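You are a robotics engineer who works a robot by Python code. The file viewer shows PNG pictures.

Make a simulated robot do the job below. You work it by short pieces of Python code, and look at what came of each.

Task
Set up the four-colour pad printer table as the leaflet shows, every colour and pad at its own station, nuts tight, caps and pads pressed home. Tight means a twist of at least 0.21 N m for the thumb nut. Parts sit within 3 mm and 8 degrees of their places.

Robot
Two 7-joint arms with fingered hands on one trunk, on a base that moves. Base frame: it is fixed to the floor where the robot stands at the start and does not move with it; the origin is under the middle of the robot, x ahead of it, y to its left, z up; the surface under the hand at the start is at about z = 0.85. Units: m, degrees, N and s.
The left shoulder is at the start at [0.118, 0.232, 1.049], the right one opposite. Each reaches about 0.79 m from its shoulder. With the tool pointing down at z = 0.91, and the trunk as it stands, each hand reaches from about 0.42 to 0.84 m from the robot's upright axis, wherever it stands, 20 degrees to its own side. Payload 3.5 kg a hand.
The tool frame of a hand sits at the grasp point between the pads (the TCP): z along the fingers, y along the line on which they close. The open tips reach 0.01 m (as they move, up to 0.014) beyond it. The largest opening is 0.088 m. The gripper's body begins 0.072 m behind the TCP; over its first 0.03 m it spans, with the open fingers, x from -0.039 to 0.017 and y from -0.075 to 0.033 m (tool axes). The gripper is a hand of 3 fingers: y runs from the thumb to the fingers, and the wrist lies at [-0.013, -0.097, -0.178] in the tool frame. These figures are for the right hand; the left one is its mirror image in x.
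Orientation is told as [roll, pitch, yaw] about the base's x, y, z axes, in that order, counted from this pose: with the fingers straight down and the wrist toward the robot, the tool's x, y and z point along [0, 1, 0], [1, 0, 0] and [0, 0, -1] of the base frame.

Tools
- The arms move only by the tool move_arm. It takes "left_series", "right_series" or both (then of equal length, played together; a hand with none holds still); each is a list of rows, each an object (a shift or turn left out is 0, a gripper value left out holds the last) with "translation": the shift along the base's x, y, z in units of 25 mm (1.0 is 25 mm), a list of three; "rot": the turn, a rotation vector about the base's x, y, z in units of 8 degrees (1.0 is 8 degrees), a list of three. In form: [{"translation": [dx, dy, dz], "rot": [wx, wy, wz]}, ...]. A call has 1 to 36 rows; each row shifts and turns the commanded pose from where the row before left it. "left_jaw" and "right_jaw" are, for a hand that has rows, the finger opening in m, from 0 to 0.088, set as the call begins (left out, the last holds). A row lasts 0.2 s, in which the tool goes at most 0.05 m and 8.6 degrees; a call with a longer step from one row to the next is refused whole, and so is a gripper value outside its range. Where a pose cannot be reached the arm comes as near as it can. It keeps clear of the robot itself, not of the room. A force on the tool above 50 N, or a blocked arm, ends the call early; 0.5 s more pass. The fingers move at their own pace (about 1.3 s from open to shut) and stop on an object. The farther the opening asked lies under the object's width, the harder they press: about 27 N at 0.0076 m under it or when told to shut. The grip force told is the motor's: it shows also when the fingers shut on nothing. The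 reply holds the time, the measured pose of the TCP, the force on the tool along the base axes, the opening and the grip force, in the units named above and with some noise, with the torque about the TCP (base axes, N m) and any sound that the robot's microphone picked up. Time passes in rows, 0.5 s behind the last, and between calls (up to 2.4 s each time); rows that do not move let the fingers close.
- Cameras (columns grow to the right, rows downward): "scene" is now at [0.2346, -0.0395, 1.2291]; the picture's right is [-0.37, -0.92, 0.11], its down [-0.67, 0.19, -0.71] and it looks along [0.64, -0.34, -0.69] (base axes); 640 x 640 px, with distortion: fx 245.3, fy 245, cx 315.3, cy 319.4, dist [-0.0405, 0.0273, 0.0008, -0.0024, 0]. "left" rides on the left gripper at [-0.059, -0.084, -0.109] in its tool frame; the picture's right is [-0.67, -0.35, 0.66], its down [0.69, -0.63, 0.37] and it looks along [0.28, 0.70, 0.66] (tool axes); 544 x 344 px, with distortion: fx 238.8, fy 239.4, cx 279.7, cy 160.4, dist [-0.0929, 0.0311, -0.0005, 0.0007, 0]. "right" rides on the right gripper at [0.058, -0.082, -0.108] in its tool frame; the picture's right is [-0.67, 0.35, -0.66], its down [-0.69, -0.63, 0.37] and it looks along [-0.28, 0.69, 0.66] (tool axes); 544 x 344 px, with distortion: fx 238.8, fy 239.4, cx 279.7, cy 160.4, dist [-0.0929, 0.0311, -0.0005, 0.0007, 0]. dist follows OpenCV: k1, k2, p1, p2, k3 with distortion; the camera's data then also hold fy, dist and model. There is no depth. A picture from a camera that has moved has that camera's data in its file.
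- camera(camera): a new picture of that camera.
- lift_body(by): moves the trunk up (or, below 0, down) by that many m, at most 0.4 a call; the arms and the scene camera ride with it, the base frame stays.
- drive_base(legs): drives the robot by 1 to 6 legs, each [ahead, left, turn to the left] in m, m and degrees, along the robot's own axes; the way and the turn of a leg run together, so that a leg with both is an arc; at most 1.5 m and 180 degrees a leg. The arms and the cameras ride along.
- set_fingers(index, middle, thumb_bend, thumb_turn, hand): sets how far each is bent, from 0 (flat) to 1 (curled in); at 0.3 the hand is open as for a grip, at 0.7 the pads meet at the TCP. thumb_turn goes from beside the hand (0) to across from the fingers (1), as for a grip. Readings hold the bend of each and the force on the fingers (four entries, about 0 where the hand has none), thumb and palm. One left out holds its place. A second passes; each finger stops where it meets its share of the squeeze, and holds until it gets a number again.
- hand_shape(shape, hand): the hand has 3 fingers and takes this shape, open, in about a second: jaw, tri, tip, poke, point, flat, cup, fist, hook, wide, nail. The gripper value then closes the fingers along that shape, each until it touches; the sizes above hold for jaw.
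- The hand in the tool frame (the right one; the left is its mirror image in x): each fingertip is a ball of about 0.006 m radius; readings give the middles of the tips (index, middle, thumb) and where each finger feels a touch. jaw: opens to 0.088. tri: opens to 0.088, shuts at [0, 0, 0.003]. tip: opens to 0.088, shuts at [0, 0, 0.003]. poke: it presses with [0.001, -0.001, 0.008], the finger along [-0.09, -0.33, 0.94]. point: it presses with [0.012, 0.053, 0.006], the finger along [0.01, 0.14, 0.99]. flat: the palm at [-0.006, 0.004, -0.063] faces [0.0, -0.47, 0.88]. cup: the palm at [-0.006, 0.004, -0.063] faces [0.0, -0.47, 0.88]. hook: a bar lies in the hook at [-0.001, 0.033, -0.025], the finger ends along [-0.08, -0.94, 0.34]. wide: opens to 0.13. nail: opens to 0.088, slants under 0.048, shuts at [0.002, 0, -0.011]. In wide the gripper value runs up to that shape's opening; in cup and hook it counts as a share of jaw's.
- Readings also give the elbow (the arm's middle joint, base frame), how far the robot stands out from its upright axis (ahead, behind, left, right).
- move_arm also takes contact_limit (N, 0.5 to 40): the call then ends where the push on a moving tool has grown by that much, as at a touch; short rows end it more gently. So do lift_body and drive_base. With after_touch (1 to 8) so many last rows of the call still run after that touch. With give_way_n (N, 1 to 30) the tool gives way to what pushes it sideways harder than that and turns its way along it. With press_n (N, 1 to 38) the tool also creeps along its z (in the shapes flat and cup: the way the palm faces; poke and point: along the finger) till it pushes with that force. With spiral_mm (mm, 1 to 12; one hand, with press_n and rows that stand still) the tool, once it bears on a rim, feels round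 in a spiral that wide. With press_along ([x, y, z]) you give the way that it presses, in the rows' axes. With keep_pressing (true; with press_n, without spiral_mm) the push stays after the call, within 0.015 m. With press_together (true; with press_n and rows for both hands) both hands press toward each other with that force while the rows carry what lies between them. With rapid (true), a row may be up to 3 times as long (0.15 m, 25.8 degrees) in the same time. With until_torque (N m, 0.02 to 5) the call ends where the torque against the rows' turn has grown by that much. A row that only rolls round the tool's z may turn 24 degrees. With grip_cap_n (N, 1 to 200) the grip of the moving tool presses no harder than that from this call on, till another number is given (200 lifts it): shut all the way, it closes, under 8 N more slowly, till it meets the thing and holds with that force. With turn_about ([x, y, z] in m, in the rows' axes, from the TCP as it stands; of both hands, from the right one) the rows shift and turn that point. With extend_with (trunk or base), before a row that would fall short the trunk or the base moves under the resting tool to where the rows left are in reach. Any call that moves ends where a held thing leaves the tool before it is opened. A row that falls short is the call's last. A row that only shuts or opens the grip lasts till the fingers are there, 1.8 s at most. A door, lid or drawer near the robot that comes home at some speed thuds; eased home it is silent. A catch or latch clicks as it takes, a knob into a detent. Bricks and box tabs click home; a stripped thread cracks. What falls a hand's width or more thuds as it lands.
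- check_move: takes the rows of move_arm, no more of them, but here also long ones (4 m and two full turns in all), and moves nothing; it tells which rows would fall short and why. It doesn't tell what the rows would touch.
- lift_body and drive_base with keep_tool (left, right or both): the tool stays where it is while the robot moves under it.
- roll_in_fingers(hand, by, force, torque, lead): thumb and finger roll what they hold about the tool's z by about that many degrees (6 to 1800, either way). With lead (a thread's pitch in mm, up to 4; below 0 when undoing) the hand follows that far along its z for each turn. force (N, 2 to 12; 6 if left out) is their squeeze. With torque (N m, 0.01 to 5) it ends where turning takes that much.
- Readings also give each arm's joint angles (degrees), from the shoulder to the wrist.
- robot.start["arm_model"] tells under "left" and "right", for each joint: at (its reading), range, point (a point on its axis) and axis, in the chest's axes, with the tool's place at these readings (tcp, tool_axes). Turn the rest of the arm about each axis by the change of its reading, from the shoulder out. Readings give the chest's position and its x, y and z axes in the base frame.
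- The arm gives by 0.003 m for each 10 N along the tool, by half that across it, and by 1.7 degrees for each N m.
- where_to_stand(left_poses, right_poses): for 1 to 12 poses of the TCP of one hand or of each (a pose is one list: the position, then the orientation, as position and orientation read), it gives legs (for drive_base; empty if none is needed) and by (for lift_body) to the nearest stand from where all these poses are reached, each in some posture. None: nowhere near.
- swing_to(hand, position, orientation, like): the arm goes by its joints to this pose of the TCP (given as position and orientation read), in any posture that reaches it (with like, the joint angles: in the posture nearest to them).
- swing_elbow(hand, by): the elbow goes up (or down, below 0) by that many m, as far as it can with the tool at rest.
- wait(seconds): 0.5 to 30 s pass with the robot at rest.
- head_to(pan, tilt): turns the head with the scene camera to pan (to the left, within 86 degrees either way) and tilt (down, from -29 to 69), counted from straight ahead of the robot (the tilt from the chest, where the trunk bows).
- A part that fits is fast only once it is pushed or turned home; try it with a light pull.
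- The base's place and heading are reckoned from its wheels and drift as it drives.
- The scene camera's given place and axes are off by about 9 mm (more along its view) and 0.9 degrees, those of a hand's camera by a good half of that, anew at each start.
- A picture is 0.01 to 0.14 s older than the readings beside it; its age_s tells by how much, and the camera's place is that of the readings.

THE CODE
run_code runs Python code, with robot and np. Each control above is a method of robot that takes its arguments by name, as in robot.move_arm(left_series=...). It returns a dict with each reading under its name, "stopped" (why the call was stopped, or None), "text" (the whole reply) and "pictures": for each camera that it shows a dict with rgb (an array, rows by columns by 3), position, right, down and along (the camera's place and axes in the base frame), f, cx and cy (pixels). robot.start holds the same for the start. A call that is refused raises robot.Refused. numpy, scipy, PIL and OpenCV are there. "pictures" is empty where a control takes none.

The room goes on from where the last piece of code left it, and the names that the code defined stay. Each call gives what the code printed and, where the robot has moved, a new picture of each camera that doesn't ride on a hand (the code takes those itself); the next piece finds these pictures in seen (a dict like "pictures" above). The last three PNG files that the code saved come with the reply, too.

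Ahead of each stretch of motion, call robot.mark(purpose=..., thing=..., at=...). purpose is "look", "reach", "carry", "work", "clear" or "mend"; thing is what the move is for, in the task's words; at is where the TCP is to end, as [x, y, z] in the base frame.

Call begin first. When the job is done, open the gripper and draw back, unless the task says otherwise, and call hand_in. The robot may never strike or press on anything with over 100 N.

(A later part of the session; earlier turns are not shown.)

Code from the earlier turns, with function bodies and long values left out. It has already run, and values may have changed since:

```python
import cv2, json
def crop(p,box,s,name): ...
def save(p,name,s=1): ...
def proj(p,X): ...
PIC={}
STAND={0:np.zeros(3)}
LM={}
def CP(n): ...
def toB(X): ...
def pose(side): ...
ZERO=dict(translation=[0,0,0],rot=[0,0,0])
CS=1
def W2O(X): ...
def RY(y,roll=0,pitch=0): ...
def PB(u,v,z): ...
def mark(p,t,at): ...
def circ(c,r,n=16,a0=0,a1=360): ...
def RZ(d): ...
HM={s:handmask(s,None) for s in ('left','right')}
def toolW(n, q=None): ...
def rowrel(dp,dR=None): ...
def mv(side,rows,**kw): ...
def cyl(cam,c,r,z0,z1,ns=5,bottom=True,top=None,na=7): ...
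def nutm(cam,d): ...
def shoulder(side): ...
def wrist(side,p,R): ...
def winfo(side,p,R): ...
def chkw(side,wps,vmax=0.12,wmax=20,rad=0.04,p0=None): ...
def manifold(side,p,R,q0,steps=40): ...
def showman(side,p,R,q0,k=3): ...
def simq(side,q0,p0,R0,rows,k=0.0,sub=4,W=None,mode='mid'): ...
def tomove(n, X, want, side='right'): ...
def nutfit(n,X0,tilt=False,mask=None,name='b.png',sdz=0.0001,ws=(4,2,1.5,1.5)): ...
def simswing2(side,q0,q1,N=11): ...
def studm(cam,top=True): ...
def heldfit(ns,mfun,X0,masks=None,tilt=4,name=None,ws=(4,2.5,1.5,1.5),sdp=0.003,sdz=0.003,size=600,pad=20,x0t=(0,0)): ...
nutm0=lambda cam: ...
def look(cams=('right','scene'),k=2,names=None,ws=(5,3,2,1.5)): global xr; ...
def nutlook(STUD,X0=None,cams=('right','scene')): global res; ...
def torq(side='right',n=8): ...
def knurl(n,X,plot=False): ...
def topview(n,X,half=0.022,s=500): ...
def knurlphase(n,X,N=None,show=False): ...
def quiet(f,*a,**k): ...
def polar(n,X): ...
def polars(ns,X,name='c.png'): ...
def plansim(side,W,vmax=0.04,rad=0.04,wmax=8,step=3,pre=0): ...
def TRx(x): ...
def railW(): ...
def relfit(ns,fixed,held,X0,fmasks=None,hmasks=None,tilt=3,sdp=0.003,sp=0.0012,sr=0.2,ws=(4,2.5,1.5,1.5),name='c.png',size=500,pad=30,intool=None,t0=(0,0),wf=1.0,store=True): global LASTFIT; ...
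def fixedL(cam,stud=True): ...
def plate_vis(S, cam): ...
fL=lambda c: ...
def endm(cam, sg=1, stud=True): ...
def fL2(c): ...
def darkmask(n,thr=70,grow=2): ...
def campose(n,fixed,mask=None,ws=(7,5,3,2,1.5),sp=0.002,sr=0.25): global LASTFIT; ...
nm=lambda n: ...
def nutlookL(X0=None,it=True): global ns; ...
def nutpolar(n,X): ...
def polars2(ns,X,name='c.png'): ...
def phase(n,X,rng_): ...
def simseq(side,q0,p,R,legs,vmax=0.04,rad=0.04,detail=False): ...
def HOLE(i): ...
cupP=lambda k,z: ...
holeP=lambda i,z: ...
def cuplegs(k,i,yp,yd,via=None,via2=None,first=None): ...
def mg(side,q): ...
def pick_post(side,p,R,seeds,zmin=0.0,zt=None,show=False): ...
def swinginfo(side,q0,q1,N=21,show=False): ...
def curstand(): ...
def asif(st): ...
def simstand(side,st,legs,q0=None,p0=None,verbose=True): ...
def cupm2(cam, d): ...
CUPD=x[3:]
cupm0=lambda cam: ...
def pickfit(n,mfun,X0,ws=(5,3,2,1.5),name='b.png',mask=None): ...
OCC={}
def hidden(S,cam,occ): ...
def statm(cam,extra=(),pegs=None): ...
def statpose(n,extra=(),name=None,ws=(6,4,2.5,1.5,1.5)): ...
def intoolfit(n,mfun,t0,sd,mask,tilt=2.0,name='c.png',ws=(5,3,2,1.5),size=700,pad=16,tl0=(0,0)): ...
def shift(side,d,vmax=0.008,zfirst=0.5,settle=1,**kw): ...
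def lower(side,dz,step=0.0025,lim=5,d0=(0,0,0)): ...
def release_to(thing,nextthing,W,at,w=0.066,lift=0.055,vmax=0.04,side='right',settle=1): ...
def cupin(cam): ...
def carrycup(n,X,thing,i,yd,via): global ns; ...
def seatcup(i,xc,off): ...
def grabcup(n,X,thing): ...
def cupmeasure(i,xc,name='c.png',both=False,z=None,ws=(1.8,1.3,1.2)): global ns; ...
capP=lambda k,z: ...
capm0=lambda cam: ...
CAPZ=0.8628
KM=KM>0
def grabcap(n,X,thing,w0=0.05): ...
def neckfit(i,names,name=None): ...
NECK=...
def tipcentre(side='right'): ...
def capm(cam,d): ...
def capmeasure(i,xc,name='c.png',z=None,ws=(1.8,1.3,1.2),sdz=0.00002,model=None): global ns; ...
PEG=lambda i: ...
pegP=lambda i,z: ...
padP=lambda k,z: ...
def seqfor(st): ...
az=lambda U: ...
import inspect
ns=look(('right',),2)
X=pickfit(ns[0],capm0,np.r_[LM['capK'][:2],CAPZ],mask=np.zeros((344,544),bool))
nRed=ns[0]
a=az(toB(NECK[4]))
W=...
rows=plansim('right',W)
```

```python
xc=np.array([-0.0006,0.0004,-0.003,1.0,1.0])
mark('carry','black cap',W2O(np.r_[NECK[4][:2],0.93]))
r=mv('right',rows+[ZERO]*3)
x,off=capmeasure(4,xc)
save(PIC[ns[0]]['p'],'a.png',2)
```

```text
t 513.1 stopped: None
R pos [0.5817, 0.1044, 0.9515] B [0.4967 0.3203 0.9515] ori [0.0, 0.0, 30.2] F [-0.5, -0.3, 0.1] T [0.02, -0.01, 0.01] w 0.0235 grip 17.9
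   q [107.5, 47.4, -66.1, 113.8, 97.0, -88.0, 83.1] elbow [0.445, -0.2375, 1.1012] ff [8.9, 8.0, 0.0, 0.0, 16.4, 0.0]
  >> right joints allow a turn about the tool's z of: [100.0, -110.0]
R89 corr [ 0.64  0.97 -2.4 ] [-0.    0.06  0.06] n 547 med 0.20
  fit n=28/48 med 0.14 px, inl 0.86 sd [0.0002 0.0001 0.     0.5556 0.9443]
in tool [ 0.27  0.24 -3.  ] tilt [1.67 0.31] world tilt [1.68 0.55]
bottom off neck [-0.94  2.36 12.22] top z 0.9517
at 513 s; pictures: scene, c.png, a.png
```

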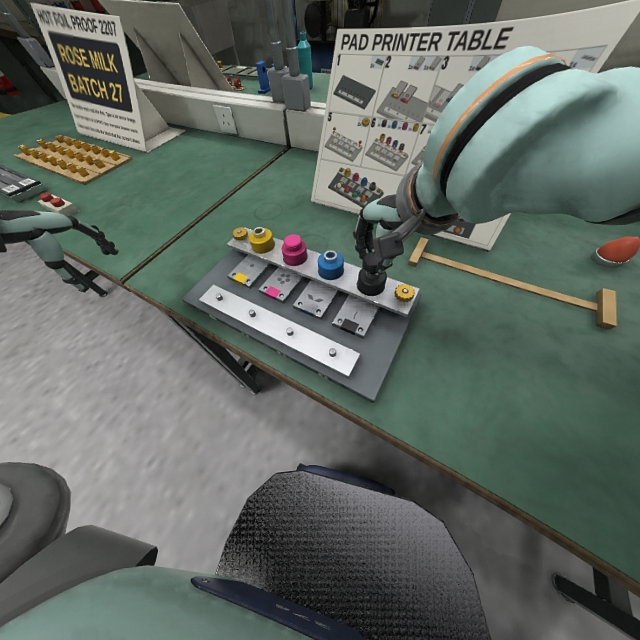

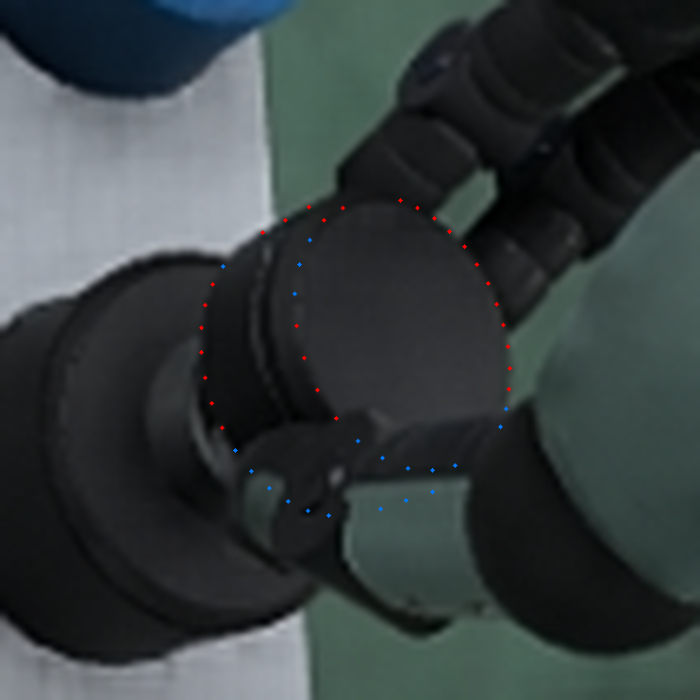

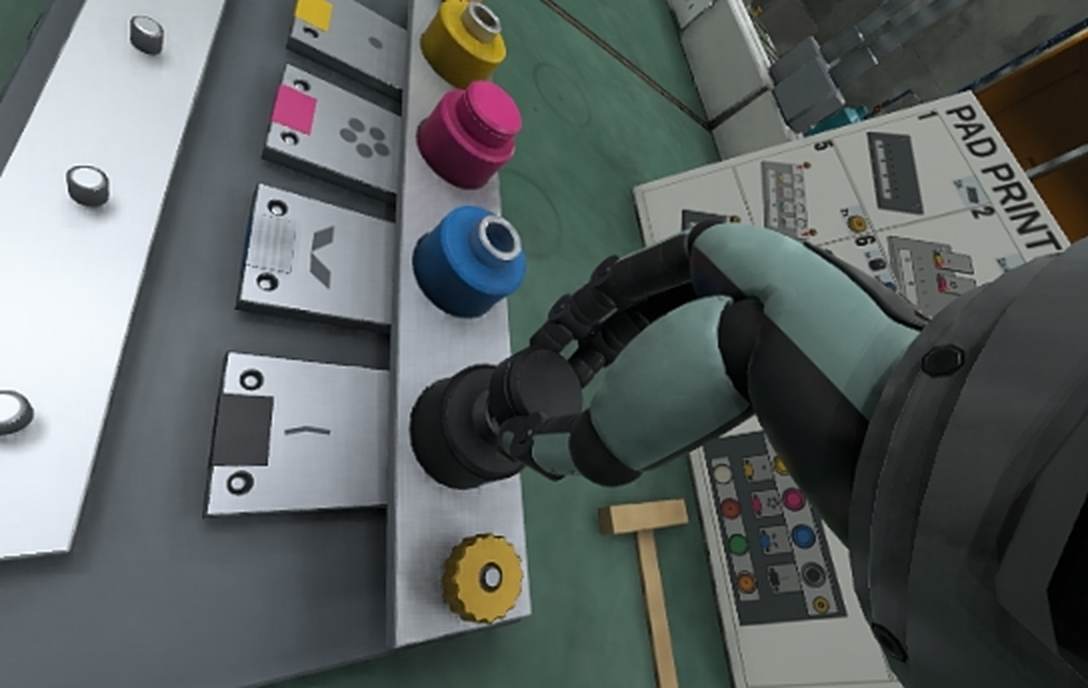

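```python
d=RZ(-np.degrees(STAND[CS][2]))@(-off*[0.8,0.8,0]); d[2]=-0.004
r=shift('right',d,settle=2)
x,off=capmeasure(4,xc)
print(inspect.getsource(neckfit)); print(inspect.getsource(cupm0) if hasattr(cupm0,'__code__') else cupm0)
```

```text
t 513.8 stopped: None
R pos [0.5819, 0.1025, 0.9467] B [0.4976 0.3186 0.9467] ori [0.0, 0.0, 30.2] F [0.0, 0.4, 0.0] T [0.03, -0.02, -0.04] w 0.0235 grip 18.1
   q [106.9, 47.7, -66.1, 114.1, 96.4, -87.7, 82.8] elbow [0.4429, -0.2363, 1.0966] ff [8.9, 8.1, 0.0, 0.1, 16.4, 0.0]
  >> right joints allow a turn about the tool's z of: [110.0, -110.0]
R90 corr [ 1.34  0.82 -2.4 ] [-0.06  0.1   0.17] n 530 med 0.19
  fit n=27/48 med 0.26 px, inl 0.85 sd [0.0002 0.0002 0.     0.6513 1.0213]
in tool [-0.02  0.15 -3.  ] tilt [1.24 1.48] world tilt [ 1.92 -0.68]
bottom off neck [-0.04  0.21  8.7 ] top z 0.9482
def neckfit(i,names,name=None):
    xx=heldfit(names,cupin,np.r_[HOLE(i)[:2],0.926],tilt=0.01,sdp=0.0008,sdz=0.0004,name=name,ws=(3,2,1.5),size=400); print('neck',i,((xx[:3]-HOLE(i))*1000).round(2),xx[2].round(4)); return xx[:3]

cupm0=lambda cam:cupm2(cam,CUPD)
at 514 s; pictures: scene, c.png
```

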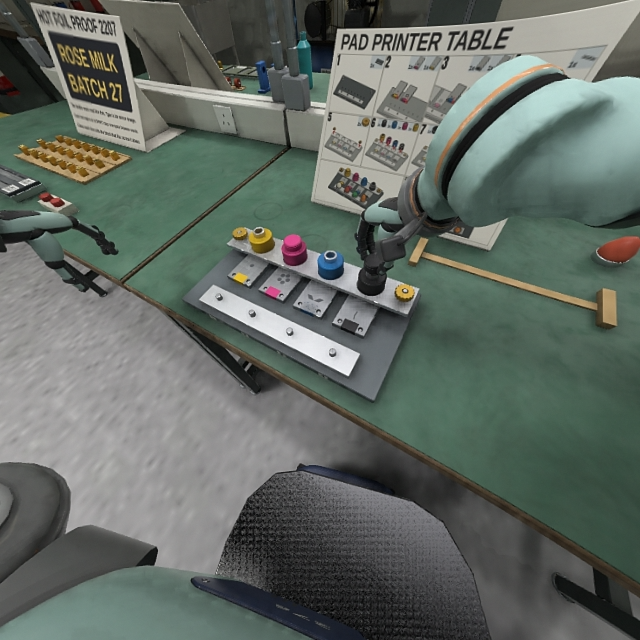

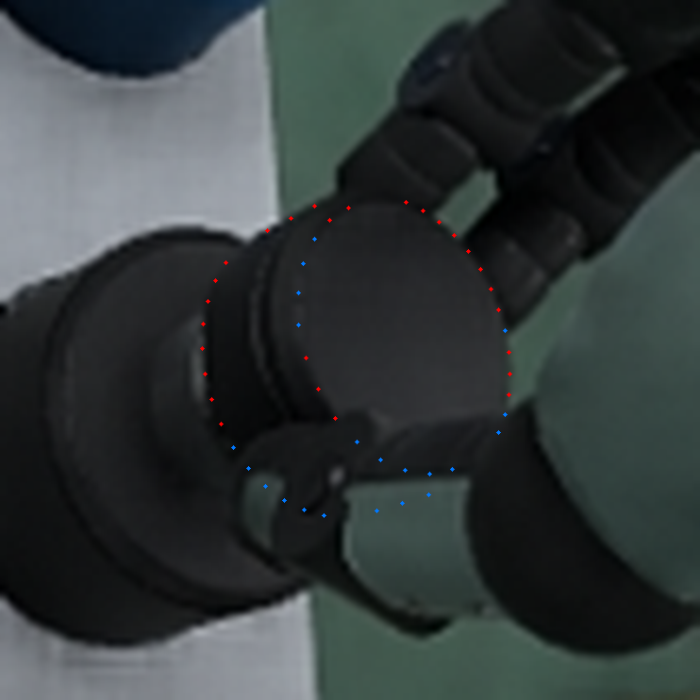

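```python
mark('work','black cap',pose('right')[0]-[0,0,0.017])
r=lower('right',0.020,step=0.002,lim=4)
print(r['text'])
```

```text
t 515.5 stopped: stopped in row 6 (right hand): the force on the tool changed by as much as was asked; the commanded pose now lies on the row's line, as far along as the tool got
R pos [0.5829, 0.1023, 0.9398] B [0.4986 0.3188 0.9398] ori [0.0, 0.0, 30.2] F [0.4, 0.2, 1.0] T [-0.02, 0.0, 0.02] w 0.0234 grip 18.4
   q [106.2, 47.4, -66.5, 114.2, 95.3, -87.3, 82.9] elbow [0.4465, -0.2368, 1.094] ff [9.5, 8.7, 0.0, 0.0, 17.2, 0.0]
  >> right joints allow a turn about the tool's z of: [110.0, -110.0]
  >> stopped in row 6 (right hand): the force on the tool changed by as much as was asked; the commanded pose now lies on the row's line, as far along as the tool got
time_s: 515.5
left_position: [0.544, 0.5489, 0.955]
left_orientation: [-0.5, 0.3, 2.8]
left_contact_force: [0.4, 1.0, 0.2]
left_wrist_torque: [-0.02, -0.03, 0.0]
left_width: 0.0698
left_finger_force: 0.0
left_shape: jaw
left_bend: [0.39, 0.39, 0.38, 0.99]
left_finger forces: [0.0, 0.1, 0.0, 0.0, 0.0, 0.1]
left_fingertips: [[-0.0053, 0.0404, 0.0037], [0.0102, 0.0401, 0.0031], [-0.0002, -0.0404, 0.0027]]
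left_joint angles: [62.1, 141.7, -57.9, 126.8, 118.1, -39.9, 35.0]
left_elbow: [0.1731, 0.5914, 1.2244]
right_position: [0.5829, 0.1023, 0.9398]
right_orientation: [0.0, 0.0, 30.2]
right_contact_force: [0.4, 0.2, 1.0]
right_wrist_torque: [-0.02, 0.0, 0.02]
right_width: 0.0234
right_finger_force: 18.4
right_shape: tri
right_bend: [0.59, 0.59, 0.59, 1.0]
right_finger forces: [9.5, 8.7, 0.0, 0.0, 17.2, 0.0]
right_fingertips: [[0.0091, 0.0188, 0.003], [-0.0065, 0.018, 0.0036], [0.0014, -0.0174, 0.0016]]
right_touch: [[0.0081, 0.0157, 0.0024], [-0.0057, 0.0154, 0.0029], [0.0012, -0.0153, 0.0027]]
right_joint angles: [106.2, 47.4, -66.5, 114.2, 95.3, -87.3, 82.9]
right_elbow: [0.4465, -0.2368, 1.094]
right joints allow a turn about the tool's z of: [110.0, -110.0]
trunk travel left (down, up): [-0.126, 0.328]
robot x, y, heading: [0.0825, 0.137, -6.6]
stands out: [0.548, 0.264, 0.539, 0.386]
chest position: [0.1418, 0.1306, 1.0394]
chest axes: [[0.953, -0.1082, -0.2829], [0.1125, 0.9937, -0.0011], [0.2813, -0.0307, 0.9591]]
head pan, tilt: [15.0, 42.0]
stopped in row 6 (right hand): the force on the tool changed by as much as was asked; the commanded pose now lies on the row's line, as far along as the tool got
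at 516 s; pictures: scene
```

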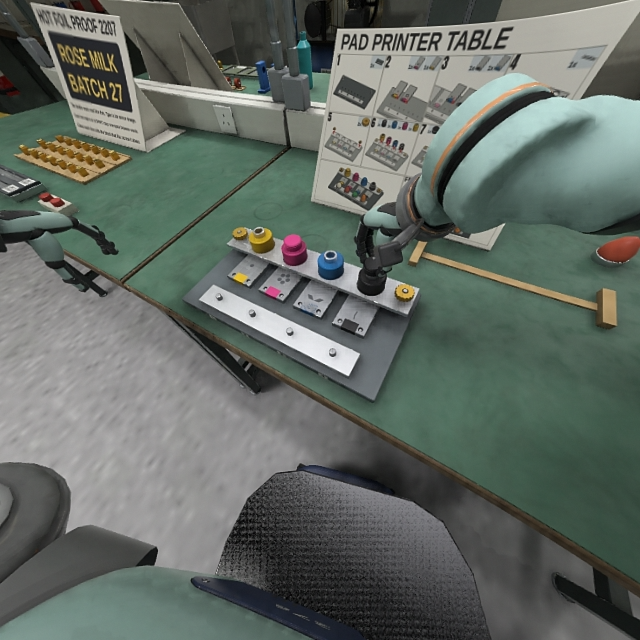

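```python
x,off=capmeasure(4,xc)
print(toolW(ns[0])[0]-NECK[4])
crop(PIC[ns[0]]['p'],(190,150,320,260),8,'a.png')
# cup position from this picture
print(CUPD)
```

```text
R91 corr [ 1.11  0.95 -1.69] [0.07 0.1  0.13] n 502 med 0.22
  fit n=25/48 med 0.17 px, inl 0.84 sd [0.0002 0.0001 0.     0.5759 0.9555]
in tool [-0.03  0.54 -3.  ] tilt [2.02 0.86] world tilt [2.3  0.23]
bottom off neck [0.95 0.8  1.98] top z 0.9415
[0.001  0.0006 0.0122]
[0.0226 0.0099 0.002  0.0108 0.0077 0.0492]
at 516 s; pictures: c.png, a.png
```

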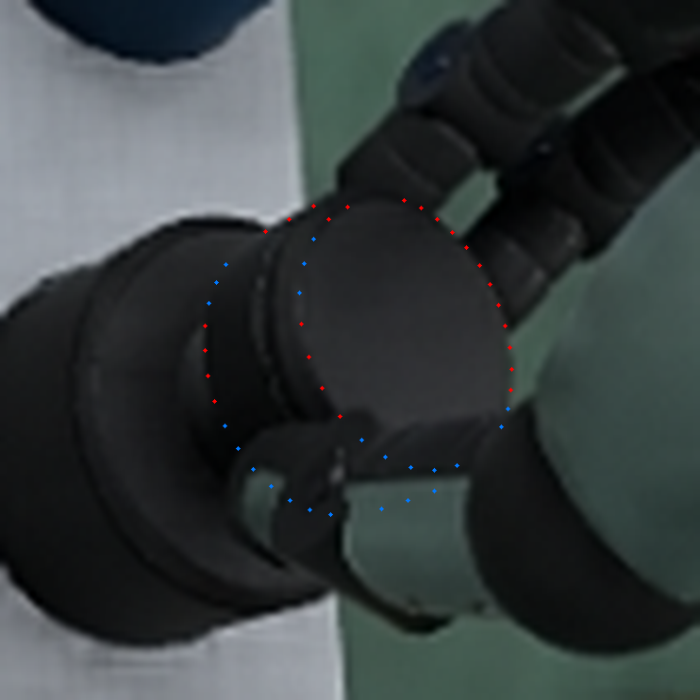

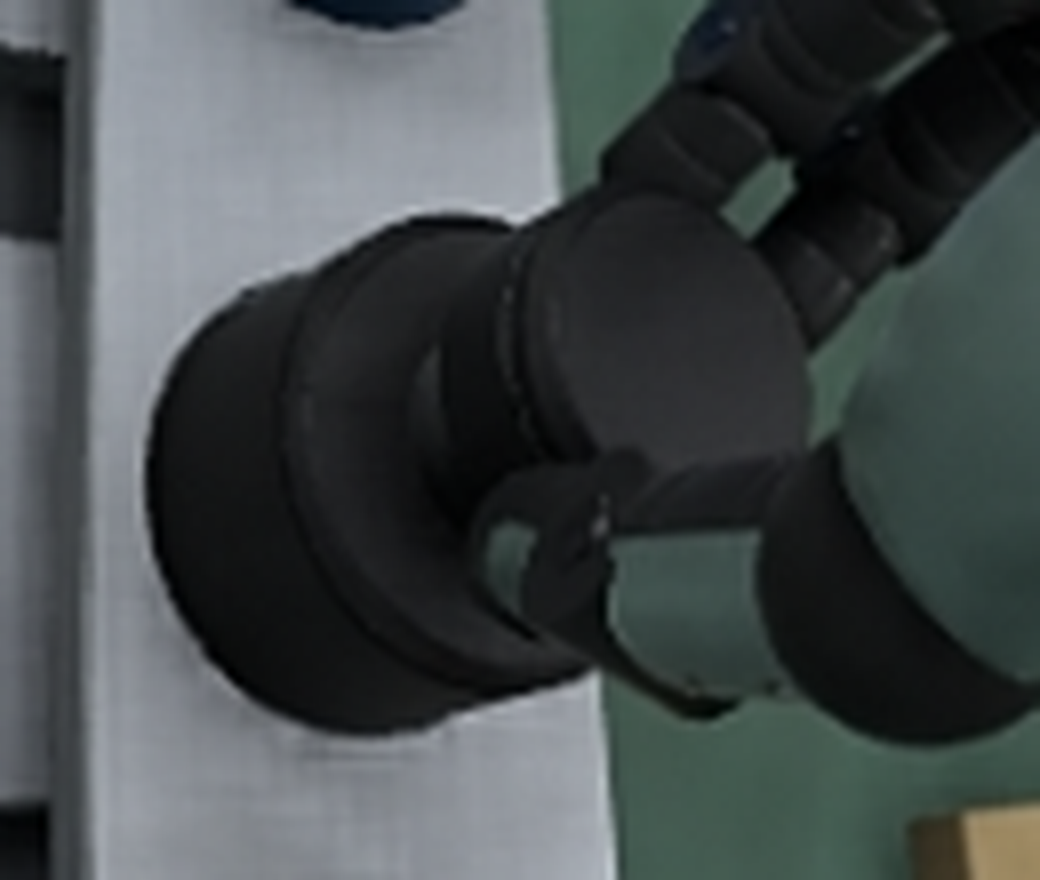

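```python
def cupbody(cam):
    R_,hs,ch,ro,ri,hh=CUPD; O=np.zeros(2); a=np.degrees(np.arctan2(cam[1],cam[0]))
    return np.vstack([cyl(cam,O,R_,-0.033,-hs-ch,8,False),circ((0,0,-hs-ch*0.5),R_-ch*0.3,24,a+95,a+265),circ((0,0,-hs-ch*1.0),R_,16,a-70,a+70)])
def handmask(n,X=None):
    m=HM['right'].copy()|KM
    p,R=toolW(n); c=CP(n)
    pts=np.vstack([circ((0,0,z),0.0175,24)[:,:3] for z in (-0.003,0.0105)])
    uv=proj(c,p+pts@R.T); mm=np.zeros((344,544),np.uint8); cv2.fillConvexPoly(mm,cv2.convexHull(uv.astype(np.int32)),1)
    return m|(mm>0)
print(circ((0,0,0),1,3).shape, HM['right'].dtype, KM.dtype)
for n in ('R89','R90','R91'):
    xx=heldfit([n],cupbody,NECK[4],masks=[handmask(n)],tilt=0.01,sdp=0.002,sdz=0.0001,name='b.png',ws=(2.5,1.8,1.3),size=700); print(n,((xx[:3]-NECK[4])*1000).round(2))
print((NECK[4]-HOLE(4))*1000)
```

```text
(3, 6) bool bool
  fit n=21/56 med 0.23 px, inl 0.81 sd [0.0001 0.0001 0.0001 0.01   0.01  ]
R89 [ 1.04  0.26 -0.  ]
  fit n=22/56 med 0.17 px, inl 0.82 sd [0.0001 0.0001 0.0001 0.01   0.01  ]
R90 [ 1.03  0.39 -0.01]
  fit n=21/56 med 0.13 px, inl 0.86 sd [0.0001 0.0001 0.0001 0.01   0.01  ]
R91 [ 1.12  0.13 -0.  ]
[-0.6429 -0.5053 35.7084]
at 516 s; pictures: b.png
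```

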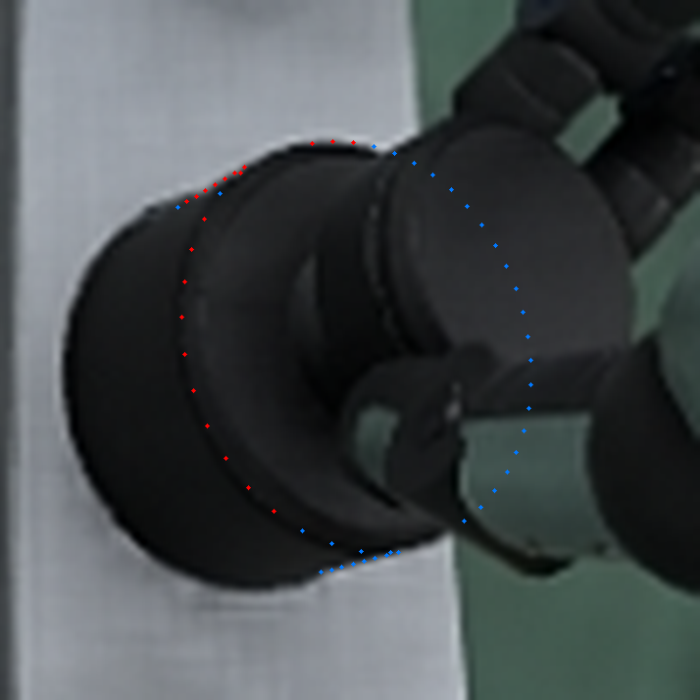

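```python
d=RZ(-np.degrees(STAND[CS][2]))@np.array([-0.0007,-0.0008,0])
rows=[rowrel(d+[0,0,0.0003]),ZERO]+[rowrel([0,0,-0.0015])]*9
r=mv('right',rows,contact_limit=6)
print([l for l in r['text'].split('\n') if 'sound' in l or 'hear' in l])
```

```text
t 518.5 stopped: stopped in row 11 (right hand): the force on the tool changed by as much as was asked; the commanded pose now lies on the row's line, as far along as the tool got
R pos [0.5825, 0.1028, 0.9306] B [0.498  0.3191 0.9306] ori [0.0, -0.1, 30.2] F [-1.2, 1.6, 1.6] T [-0.03, -0.05, 0.03] w 0.0233 grip 18.1
   q [105.0, 47.4, -67.0, 115.0, 93.5, -86.7, 83.3] elbow [0.4462, -0.2387, 1.0851] ff [10.0, 8.9, 0.1, 0.0, 17.4, 0.1]
  >> right joints allow a turn about the tool's z of: [110.0, -110.0]
  >> heard: snap
  >> stopped in row 11 (right hand): the force on the tool changed by as much as was asked; the commanded pose now lies on the row's line, as far along as the tool got
['heard: snap']
at 519 s; pictures: scene
```

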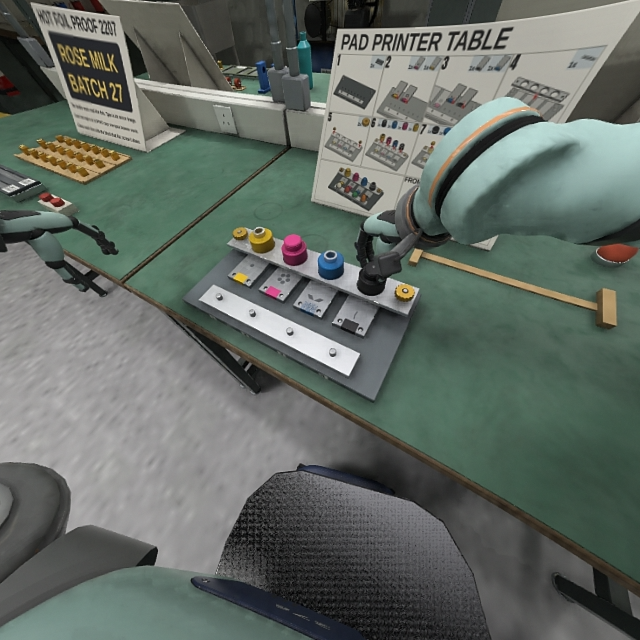

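```python
x,off=capmeasure(4,xc)
OCC['cup4']=(OCC['cup4'][0],0.025,0.89,0.934)
aB=az(toB(LM['capB'])); print(aB)
W=[(PB(0.56,0.16,0.985),RY(30)),(PB(0.72,-0.06,0.975),RY(2)),(capP('capB',0.95),RY(aB+5)),(capP('capB',0.905),RY(aB+5))]
p,R=pose('right'); rows=plansim('right',[(p+[0,0,0.045],None)]+W)
```

```text
R92 corr [ 1.83  1.25 -1.85] [0.02 0.08 0.01] n 462 med 0.21
  fit n=26/48 med 0.23 px, inl 1.00 sd [0.0001 0.0001 0.     0.6786 0.7429]
in tool [-0.57 -0.16 -3.  ] tilt [0.87 0.92] world tilt [ 1.23 -0.47]
bottom off neck [-0.48 -0.61 -7.61] top z 0.9319
-9.379934578412474
19 every row is in reach
   [107.  48. -66. 114.  96. -87.  83.] elb [ 0.505 -0.046  1.093] tcp [0.498 0.319 0.946]
   [108.  62. -65. 120. 104. -91.  87.] elb [ 0.488 -0.117  1.12 ] tcp [0.528 0.242 0.98 ]
   [104.  80. -64. 123. 106. -91.  87.] elb [ 0.446 -0.199  1.123] tcp [0.574 0.138 0.984]
   [ 98.  90. -63. 115. 104. -86.  78.] elb [ 0.411 -0.242  1.119] tcp [0.639 0.046 0.98 ]
   [ 94.  94. -65. 101. 102. -82.  70.] elb [ 0.397 -0.256  1.115] tcp [ 0.705 -0.047  0.976]
   [ 92.  85. -65.  74. 101. -77.  55.] elb [ 0.429 -0.231  1.095] tcp [ 0.791 -0.118  0.959]
   [ 88.  79. -66.  61.  98. -69.  47.] elb [ 0.449 -0.211  1.069] tcp [ 0.826 -0.142  0.905]
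   [ 88.  79. -66.  61.  98. -69.  47.] elb [ 0.449 -0.211  1.069] tcp [ 0.826 -0.142  0.905]
at 519 s; pictures: scene, c.png
```

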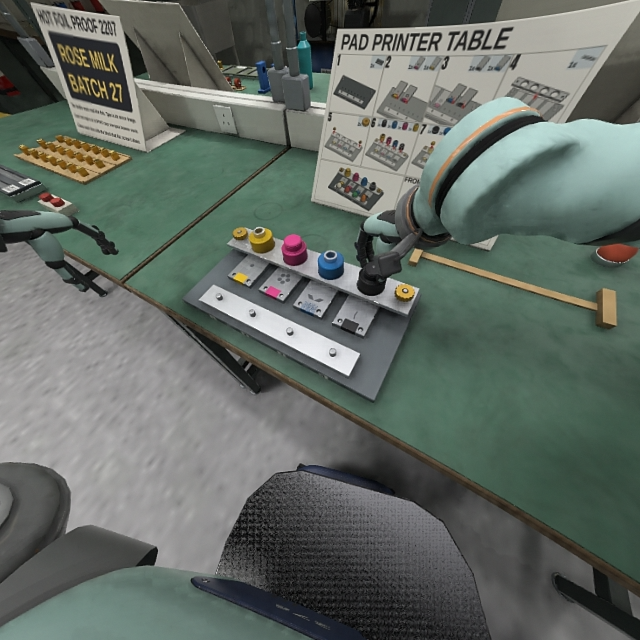

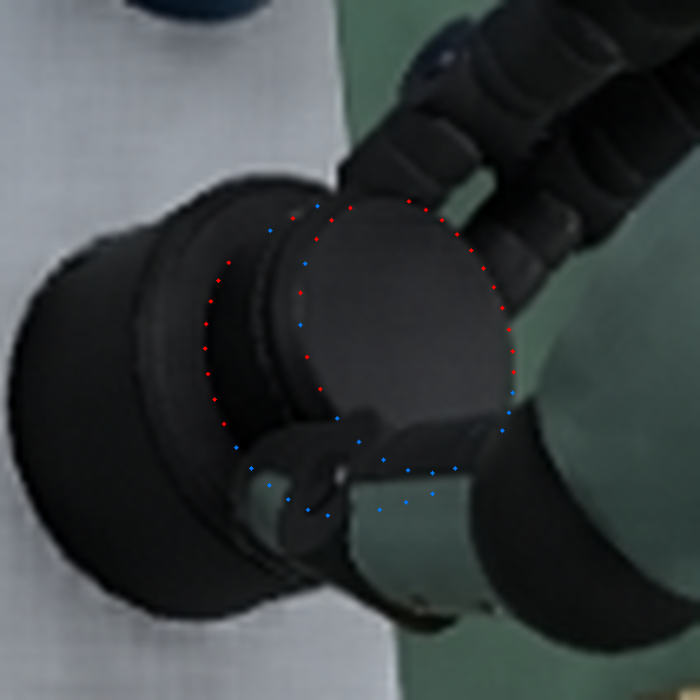

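```python
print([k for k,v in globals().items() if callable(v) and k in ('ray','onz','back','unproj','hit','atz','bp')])
def onplane(n,uv,z):
    c=CP(n)
    from scipy.optimize import least_squares
    X0=c['position']+c['along']*0.2
    f=lambda xy:proj(c,np.array([[xy[0],xy[1],z]]))[0]-uv
    d=c['along']+c['right']*(uv[0]-c['cx'])/c['f']+c['down']*(uv[1]-c['cy'])/c['f']; X0=c['position']+d*(z-c['position'][2])/d[2]
    return np.r_[least_squares(f,X0[:2]).x,z]
for uv in [(290,97),(305,125),(370,218),(415,283),(240,82),(38,173),(369,329)]:
    print(uv,toB(onplane('R88',np.array(uv,float),0.85)).round(3))
```

```text
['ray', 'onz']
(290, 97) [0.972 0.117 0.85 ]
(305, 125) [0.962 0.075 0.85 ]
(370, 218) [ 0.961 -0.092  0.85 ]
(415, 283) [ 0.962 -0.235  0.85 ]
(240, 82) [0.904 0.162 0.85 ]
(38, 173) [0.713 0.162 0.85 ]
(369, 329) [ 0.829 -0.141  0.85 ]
at 519 s; pictures: none, as the robot has not moved
```

```python
r=release_to('black cap','blue cap',W,capP('capB',0.862),w=0.05,lift=0.045)
ns=look(('right',),2); save(PIC[ns[0]]['p'],'a.png',2)
X=pickfit(ns[0],capm0,np.r_[LM['capB'][:2],CAPZ],mask=np.zeros((344,544),bool))
```

```text
19 every row is in reach
   [107.  48. -66. 115.  96. -87.  83.] elb [ 0.506 -0.048  1.093] tcp [0.498 0.318 0.945]
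   [ 88.  79. -66.  61.  98. -69.  47.] elb [ 0.449 -0.212  1.069] tcp [ 0.826 -0.142  0.905]
t 524.9 stopped: None
R pos [0.7081, -0.451, 0.9048] B [ 0.8271 -0.1437  0.9048] ori [0.2, -0.2, -27.7] F [-1.1, -0.1, 0.0] T [-0.02, 0.02, -0.03] w 0.0487 grip 0.0
   q [86.4, 78.1, -64.5, 60.7, 96.7, -68.9, 47.5] elbow [0.3294, -0.3698, 1.0706] ff [0.0, 0.1, 0.0, 0.0, 0.0, 0.0]
  >> right joints allow a turn about the tool's z of: [70.0, -40.0]
  fit n=47/48 med 0.22 px, inl 0.85 sd [0.0001 0.0001 0.0001 0.001  0.001 ]
part [ 0.8241 -0.1346  0.8628] in tool [-2.7  0.2 41. ]
at 525 s; pictures: scene, a.png, b.png
```

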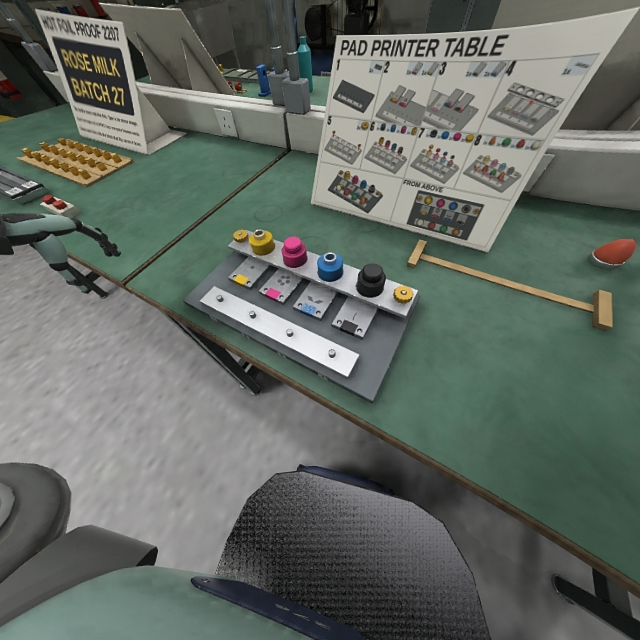

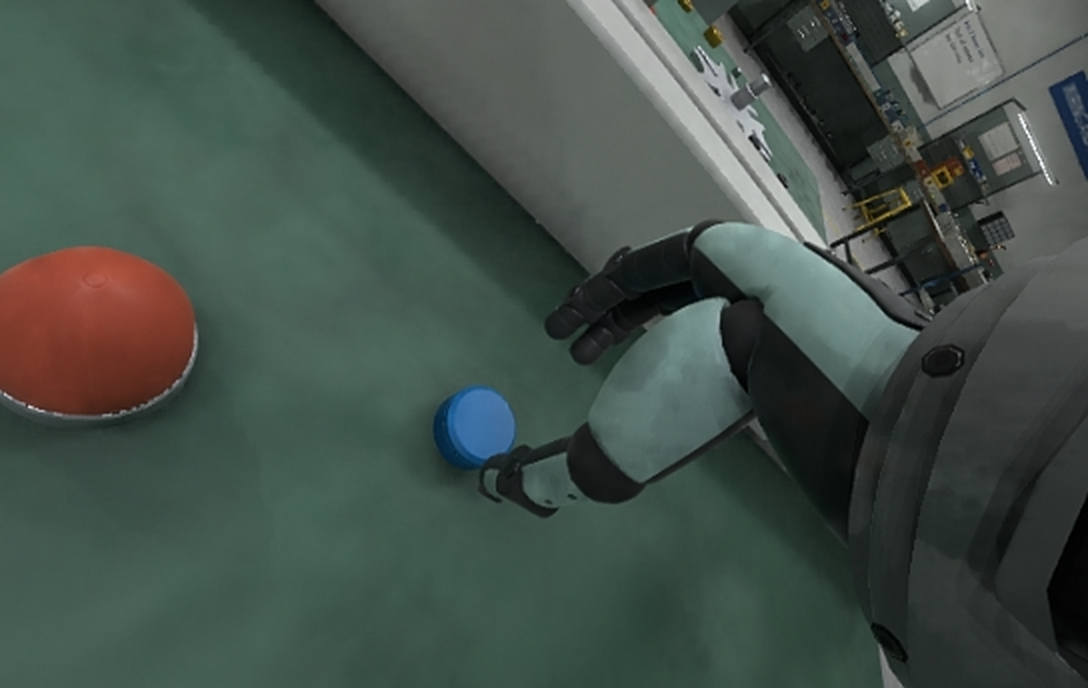

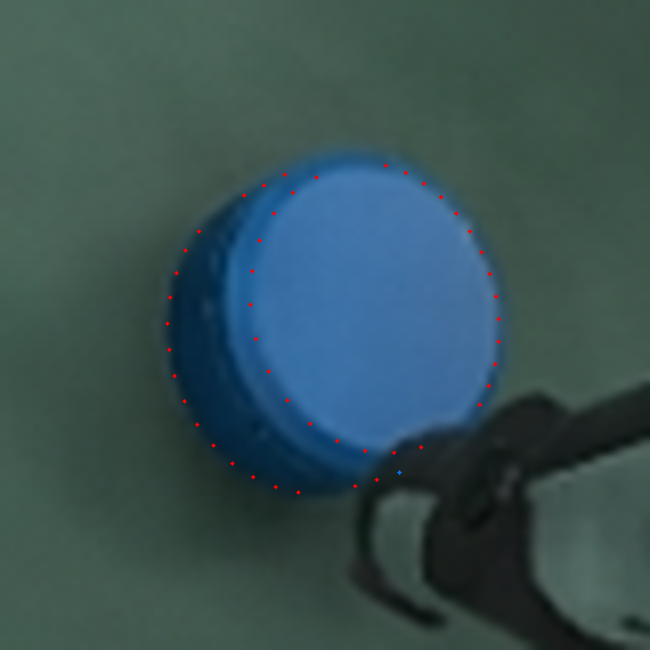

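```python
nRed2=ns[0]
r,xg=grabcap(ns[0],X,'blue cap')
xg,P,Q=intoolfit('Z2',capm0,[-0.0003,-0.0001,-0.003],[.002,.002,.00002],KM,name='b.png',tilt=1,ws=(1.8,1.3,1.2))
a=az(toB(NECK[3])); p,R=pose('right')
W=[(p+[0,0,0.085],RY(aB+5)),(PB(0.70,-0.04,0.975),RY(5)),(PB(0.55,0.19,0.985),RY(35)),(W2O(np.r_[NECK[3][:2],0.975]),RY(a+3)),(W2O(np.r_[NECK[3][:2],NECK[3][2]+0.022]),RY(a+3))]
rows=plansim('right',W)
```

```text
[0.7086, -0.4517, 0.862] [-0.5, 0.0, -0.7] None
  fit n=34/48 med 0.24 px, inl 0.68 sd [0.0001 0.0001 0.     0.01   0.01  ]
in tool [ 0.31 -2.03 -1.85] tilt [0. 0.] world tilt [-0.18 -0.2 ]
[-0.0017  0.0012  0.0002]
t 527.2 stopped: None
R pos [0.7053, -0.4522, 0.8631] B [ 0.825  -0.1459  0.8631] ori [0.2, -0.2, -27.7] F [0.6, 0.7, 0.6] T [-0.02, 0.0, 0.01] w 0.0243 grip 18.0
   q [81.7, 77.3, -64.7, 61.5, 93.7, -63.2, 47.6] elbow [0.326, -0.3717, 1.0569] ff [9.4, 8.1, 0.0, 0.0, 16.8, 0.0]
  >> right joints allow a turn about the tool's z of: [70.0, -40.0]
[[0.0072, 0.0186, 0.0032], [-0.0074, 0.0183, 0.0029], [0.0005, -0.0176, 0.0017]] [[0.0057, 0.0157, 0.0029], [-0.0059, 0.0158, 0.0028], [0.0008, -0.0147, 0.0024]]
  fit n=30/48 med 0.19 px, inl 0.87 sd [0.0001 0.0002 0.     1.2762 0.4565]
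in tool [ 0.83  1.51 -0.28] tilt [-3.63 -9.56] world tilt [0.85 9.93]
  fit n=30/48 med 0.13 px, inl 1.00 sd [0.0001 0.0001 0.     0.4896 0.4956]
in tool [-0.14  0.02 -3.  ] tilt [1.87 0.37] world tilt [ 1.26 -1.35]
21 every row is in reach
   [ 83.  78. -64.  62.  95. -65.  48.] elb [ 0.447 -0.218  1.058] tcp [ 0.825 -0.146  0.878]
   [ 90.  86. -63.  76. 100. -78.  56.] elb [ 0.427 -0.236  1.094] tcp [ 0.786 -0.115  0.957]
   [ 92.  93. -62. 103. 102. -82.  70.] elb [ 0.397 -0.26   1.114] tcp [ 0.699 -0.042  0.974]
   [ 96.  88. -61. 116. 103. -87.  78.] elb [ 0.417 -0.24   1.116] tcp [0.635 0.055 0.98 ]
   [103.  76. -62. 122. 105. -91.  86.] elb [ 0.456 -0.189  1.119] tcp [0.573 0.153 0.984]
   [108.  58. -64. 116. 102. -92.  86.] elb [ 0.495 -0.098  1.115] tcp [0.534 0.261 0.981]
   [110.  38. -64. 100.  99. -89.  76.] elb [0.502 0.006 1.102] tcp [0.505 0.373 0.976]
   [108.  33. -65.  97.  95. -86.  74.] elb [0.501 0.027 1.083] tcp [0.499 0.397 0.949]
at 527 s; pictures: scene, a.png, b.png
```

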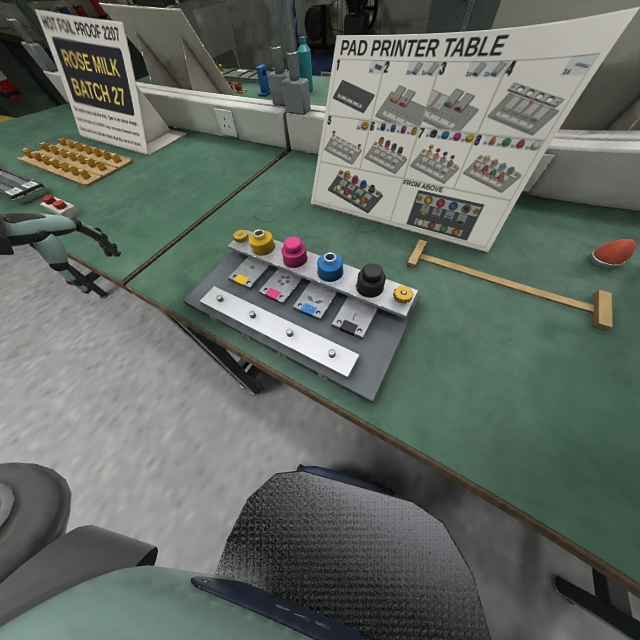

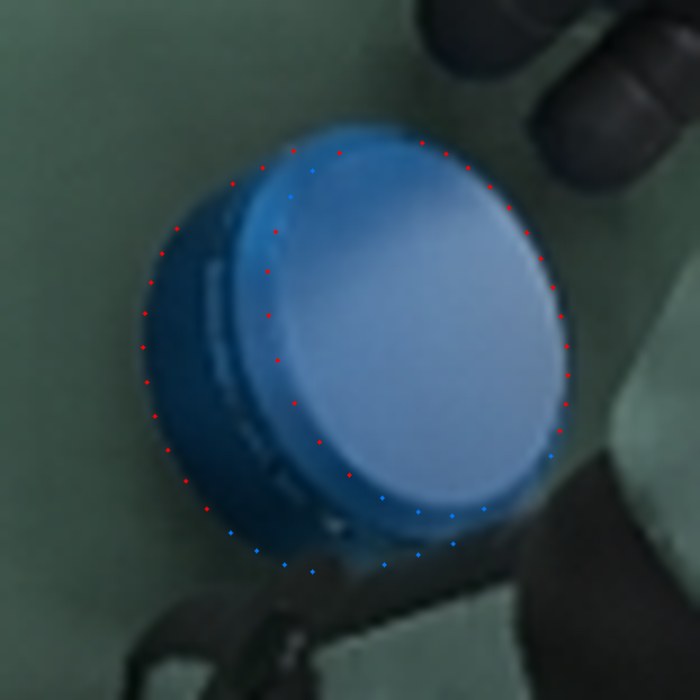

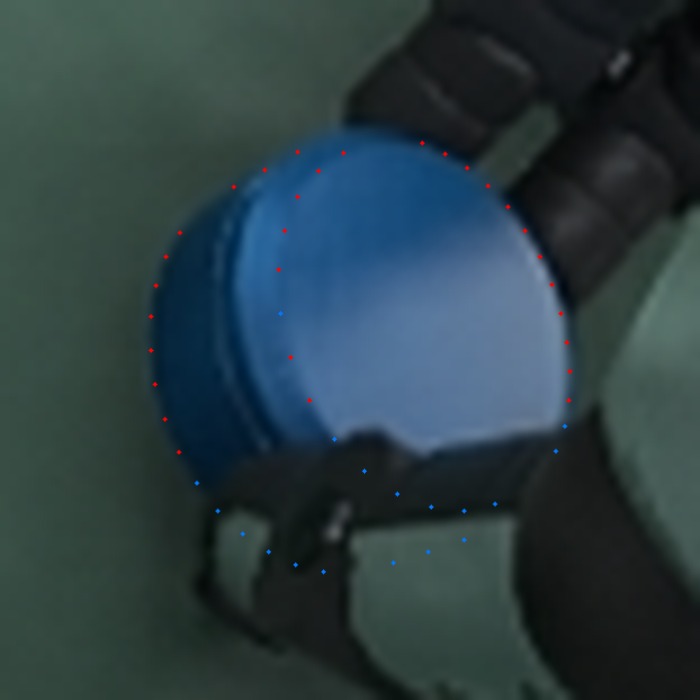

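```python
xc=np.array([-0.0002,0.0001,-0.003,1.0,0.6])
T3=W2O(np.r_[NECK[3][:2]+[0.0002,-0.0018],NECK[3][2]+0.020])
W=[(p+[0,0,0.085],RY(aB+5)),(PB(0.70,-0.04,0.975),RY(5)),(PB(0.55,0.19,0.985),RY(35)),(np.r_[T3[:2],0.975],RY(a+3)),(T3,RY(a+3))]
rows=plansim('right',W,step=40)
mark('carry','blue cap',np.r_[T3[:2],0.93])
r=mv('right',rows+[ZERO]*3)
x,off=capmeasure(3,xc)
xx=heldfit([ns[0]],cupbody,NECK[3],masks=[handmask(ns[0])],tilt=0.01,sdp=0.002,sdz=0.0001,name='b.png',ws=(2.5,1.8,1.3),size=700); print(((xx[:3]-NECK[3])*1000).round(2))
```

```text
21 every row is in reach
   [ 83.  78. -64.  62.  95. -65.  48.] elb [ 0.447 -0.218  1.058] tcp [ 0.825 -0.146  0.878]
   [108.  33. -65.  98.  94. -86.  73.] elb [0.502 0.025 1.081] tcp [0.5   0.395 0.947]
t 532.8 stopped: None
R pos [0.6162, 0.1743, 0.9474] B [0.5016 0.3981 0.9474] ori [-0.1, 0.1, 35.8] F [-0.1, 0.1, -0.4] T [-0.03, -0.01, 0.02] w 0.0236 grip 18.1
   q [108.1, 33.4, -65.7, 97.0, 94.9, -85.6, 72.5] elbow [0.4722, -0.1677, 1.0851] ff [9.6, 8.3, 0.1, 0.0, 16.7, 0.0]
  >> right joints allow a turn about the tool's z of: [80.0, -110.0]
R94 corr [ 1.24  0.44 -1.  ] [0.09 0.21 0.09] n 516 med 0.17
  fit n=26/48 med 0.10 px, inl 1.00 sd [0.0001 0.0001 0.     0.5953 0.8139]
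in tool [ 0.03 -0.51 -3.  ] tilt [ 2.7  -2.15] world tilt [1.1  3.34]
bottom off neck [1.86 0.67 7.89] top z 0.9481
  fit n=23/56 med 0.13 px, inl 0.91 sd [0.0001 0.0001 0.0001 0.01   0.01  ]
[-0.21  0.03 -0.  ]
at 533 s; pictures: scene, c.png, b.png
```

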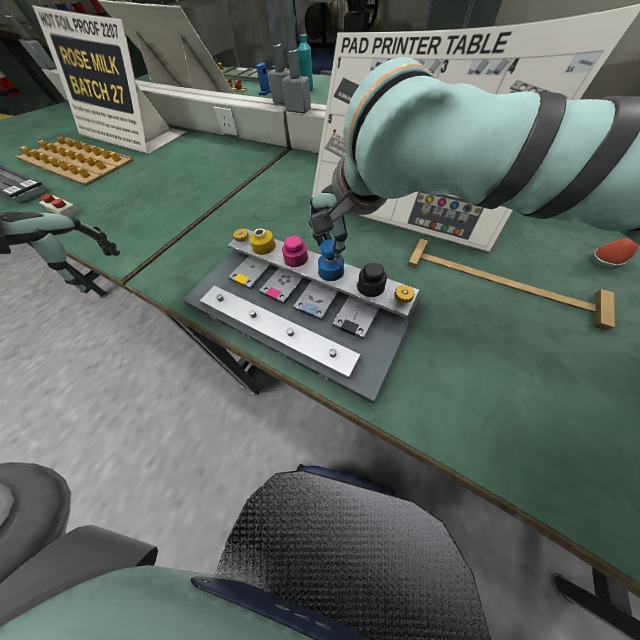

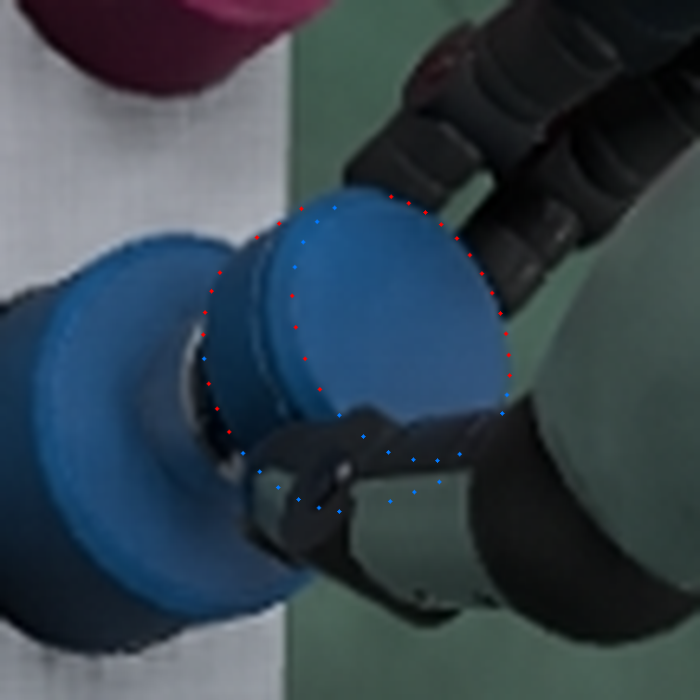

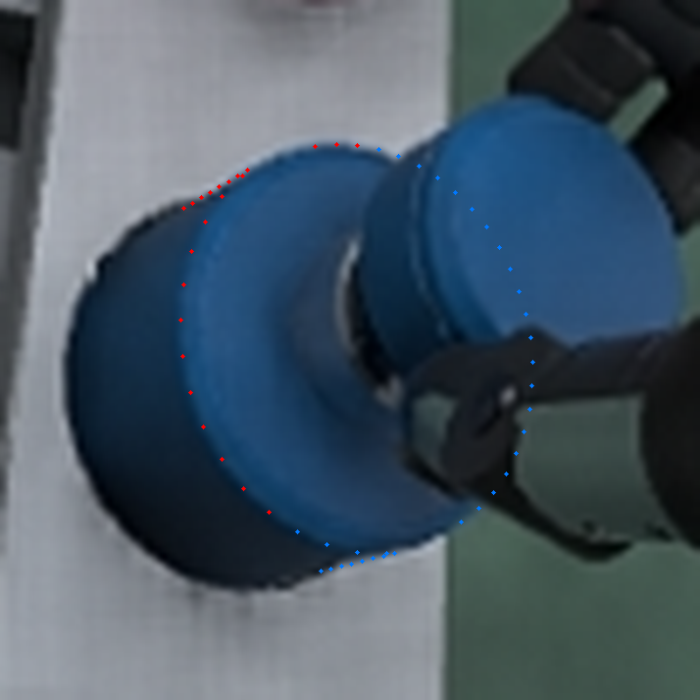

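```python
d=RZ(-np.degrees(STAND[CS][2]))@np.array([-0.0022,-0.0009,0]); d[2]=-0.003
r=shift('right',d,settle=2)
x,off=capmeasure(3,xc)
xx=heldfit([ns[0]],cupbody,NECK[3],masks=[handmask(ns[0])],tilt=0.01,sdp=0.002,sdz=0.0001,name=None,ws=(2.5,1.8,1.3),size=700); print(((xx[:3]-NECK[3])*1000).round(2))
```

```text
t 533.5 stopped: None
R pos [0.6131, 0.1733, 0.9444] B [0.4991 0.396  0.9444] ori [-0.2, 0.2, 35.8] F [-0.6, 0.1, -0.9] T [0.01, -0.01, 0.01] w 0.0235 grip 17.9
   q [107.8, 33.7, -65.9, 98.0, 94.4, -85.5, 73.2] elbow [0.4686, -0.1676, 1.0835] ff [9.7, 8.3, 0.1, 0.1, 16.8, 0.1]
  >> right joints allow a turn about the tool's z of: [80.0, -110.0]
R95 corr [ 1.82  0.34 -2.04] [ 0.03  0.1  -0.01] n 519 med 0.18
  fit n=25/48 med 0.15 px, inl 1.00 sd [0.0002 0.0002 0.     0.7469 0.9944]
in tool [ 0.03 -0.6  -3.  ] tilt [ 2.35 -1.75] world tilt [1.03 2.84]
bottom off neck [-1.62 -0.26  4.41] top z 0.9446
  fit n=21/56 med 0.07 px, inl 0.95 sd [0.0001 0.0001 0.0001 0.01   0.01  ]
[-0.14  0.03 -0.01]
at 534 s; pictures: scene, c.png
```

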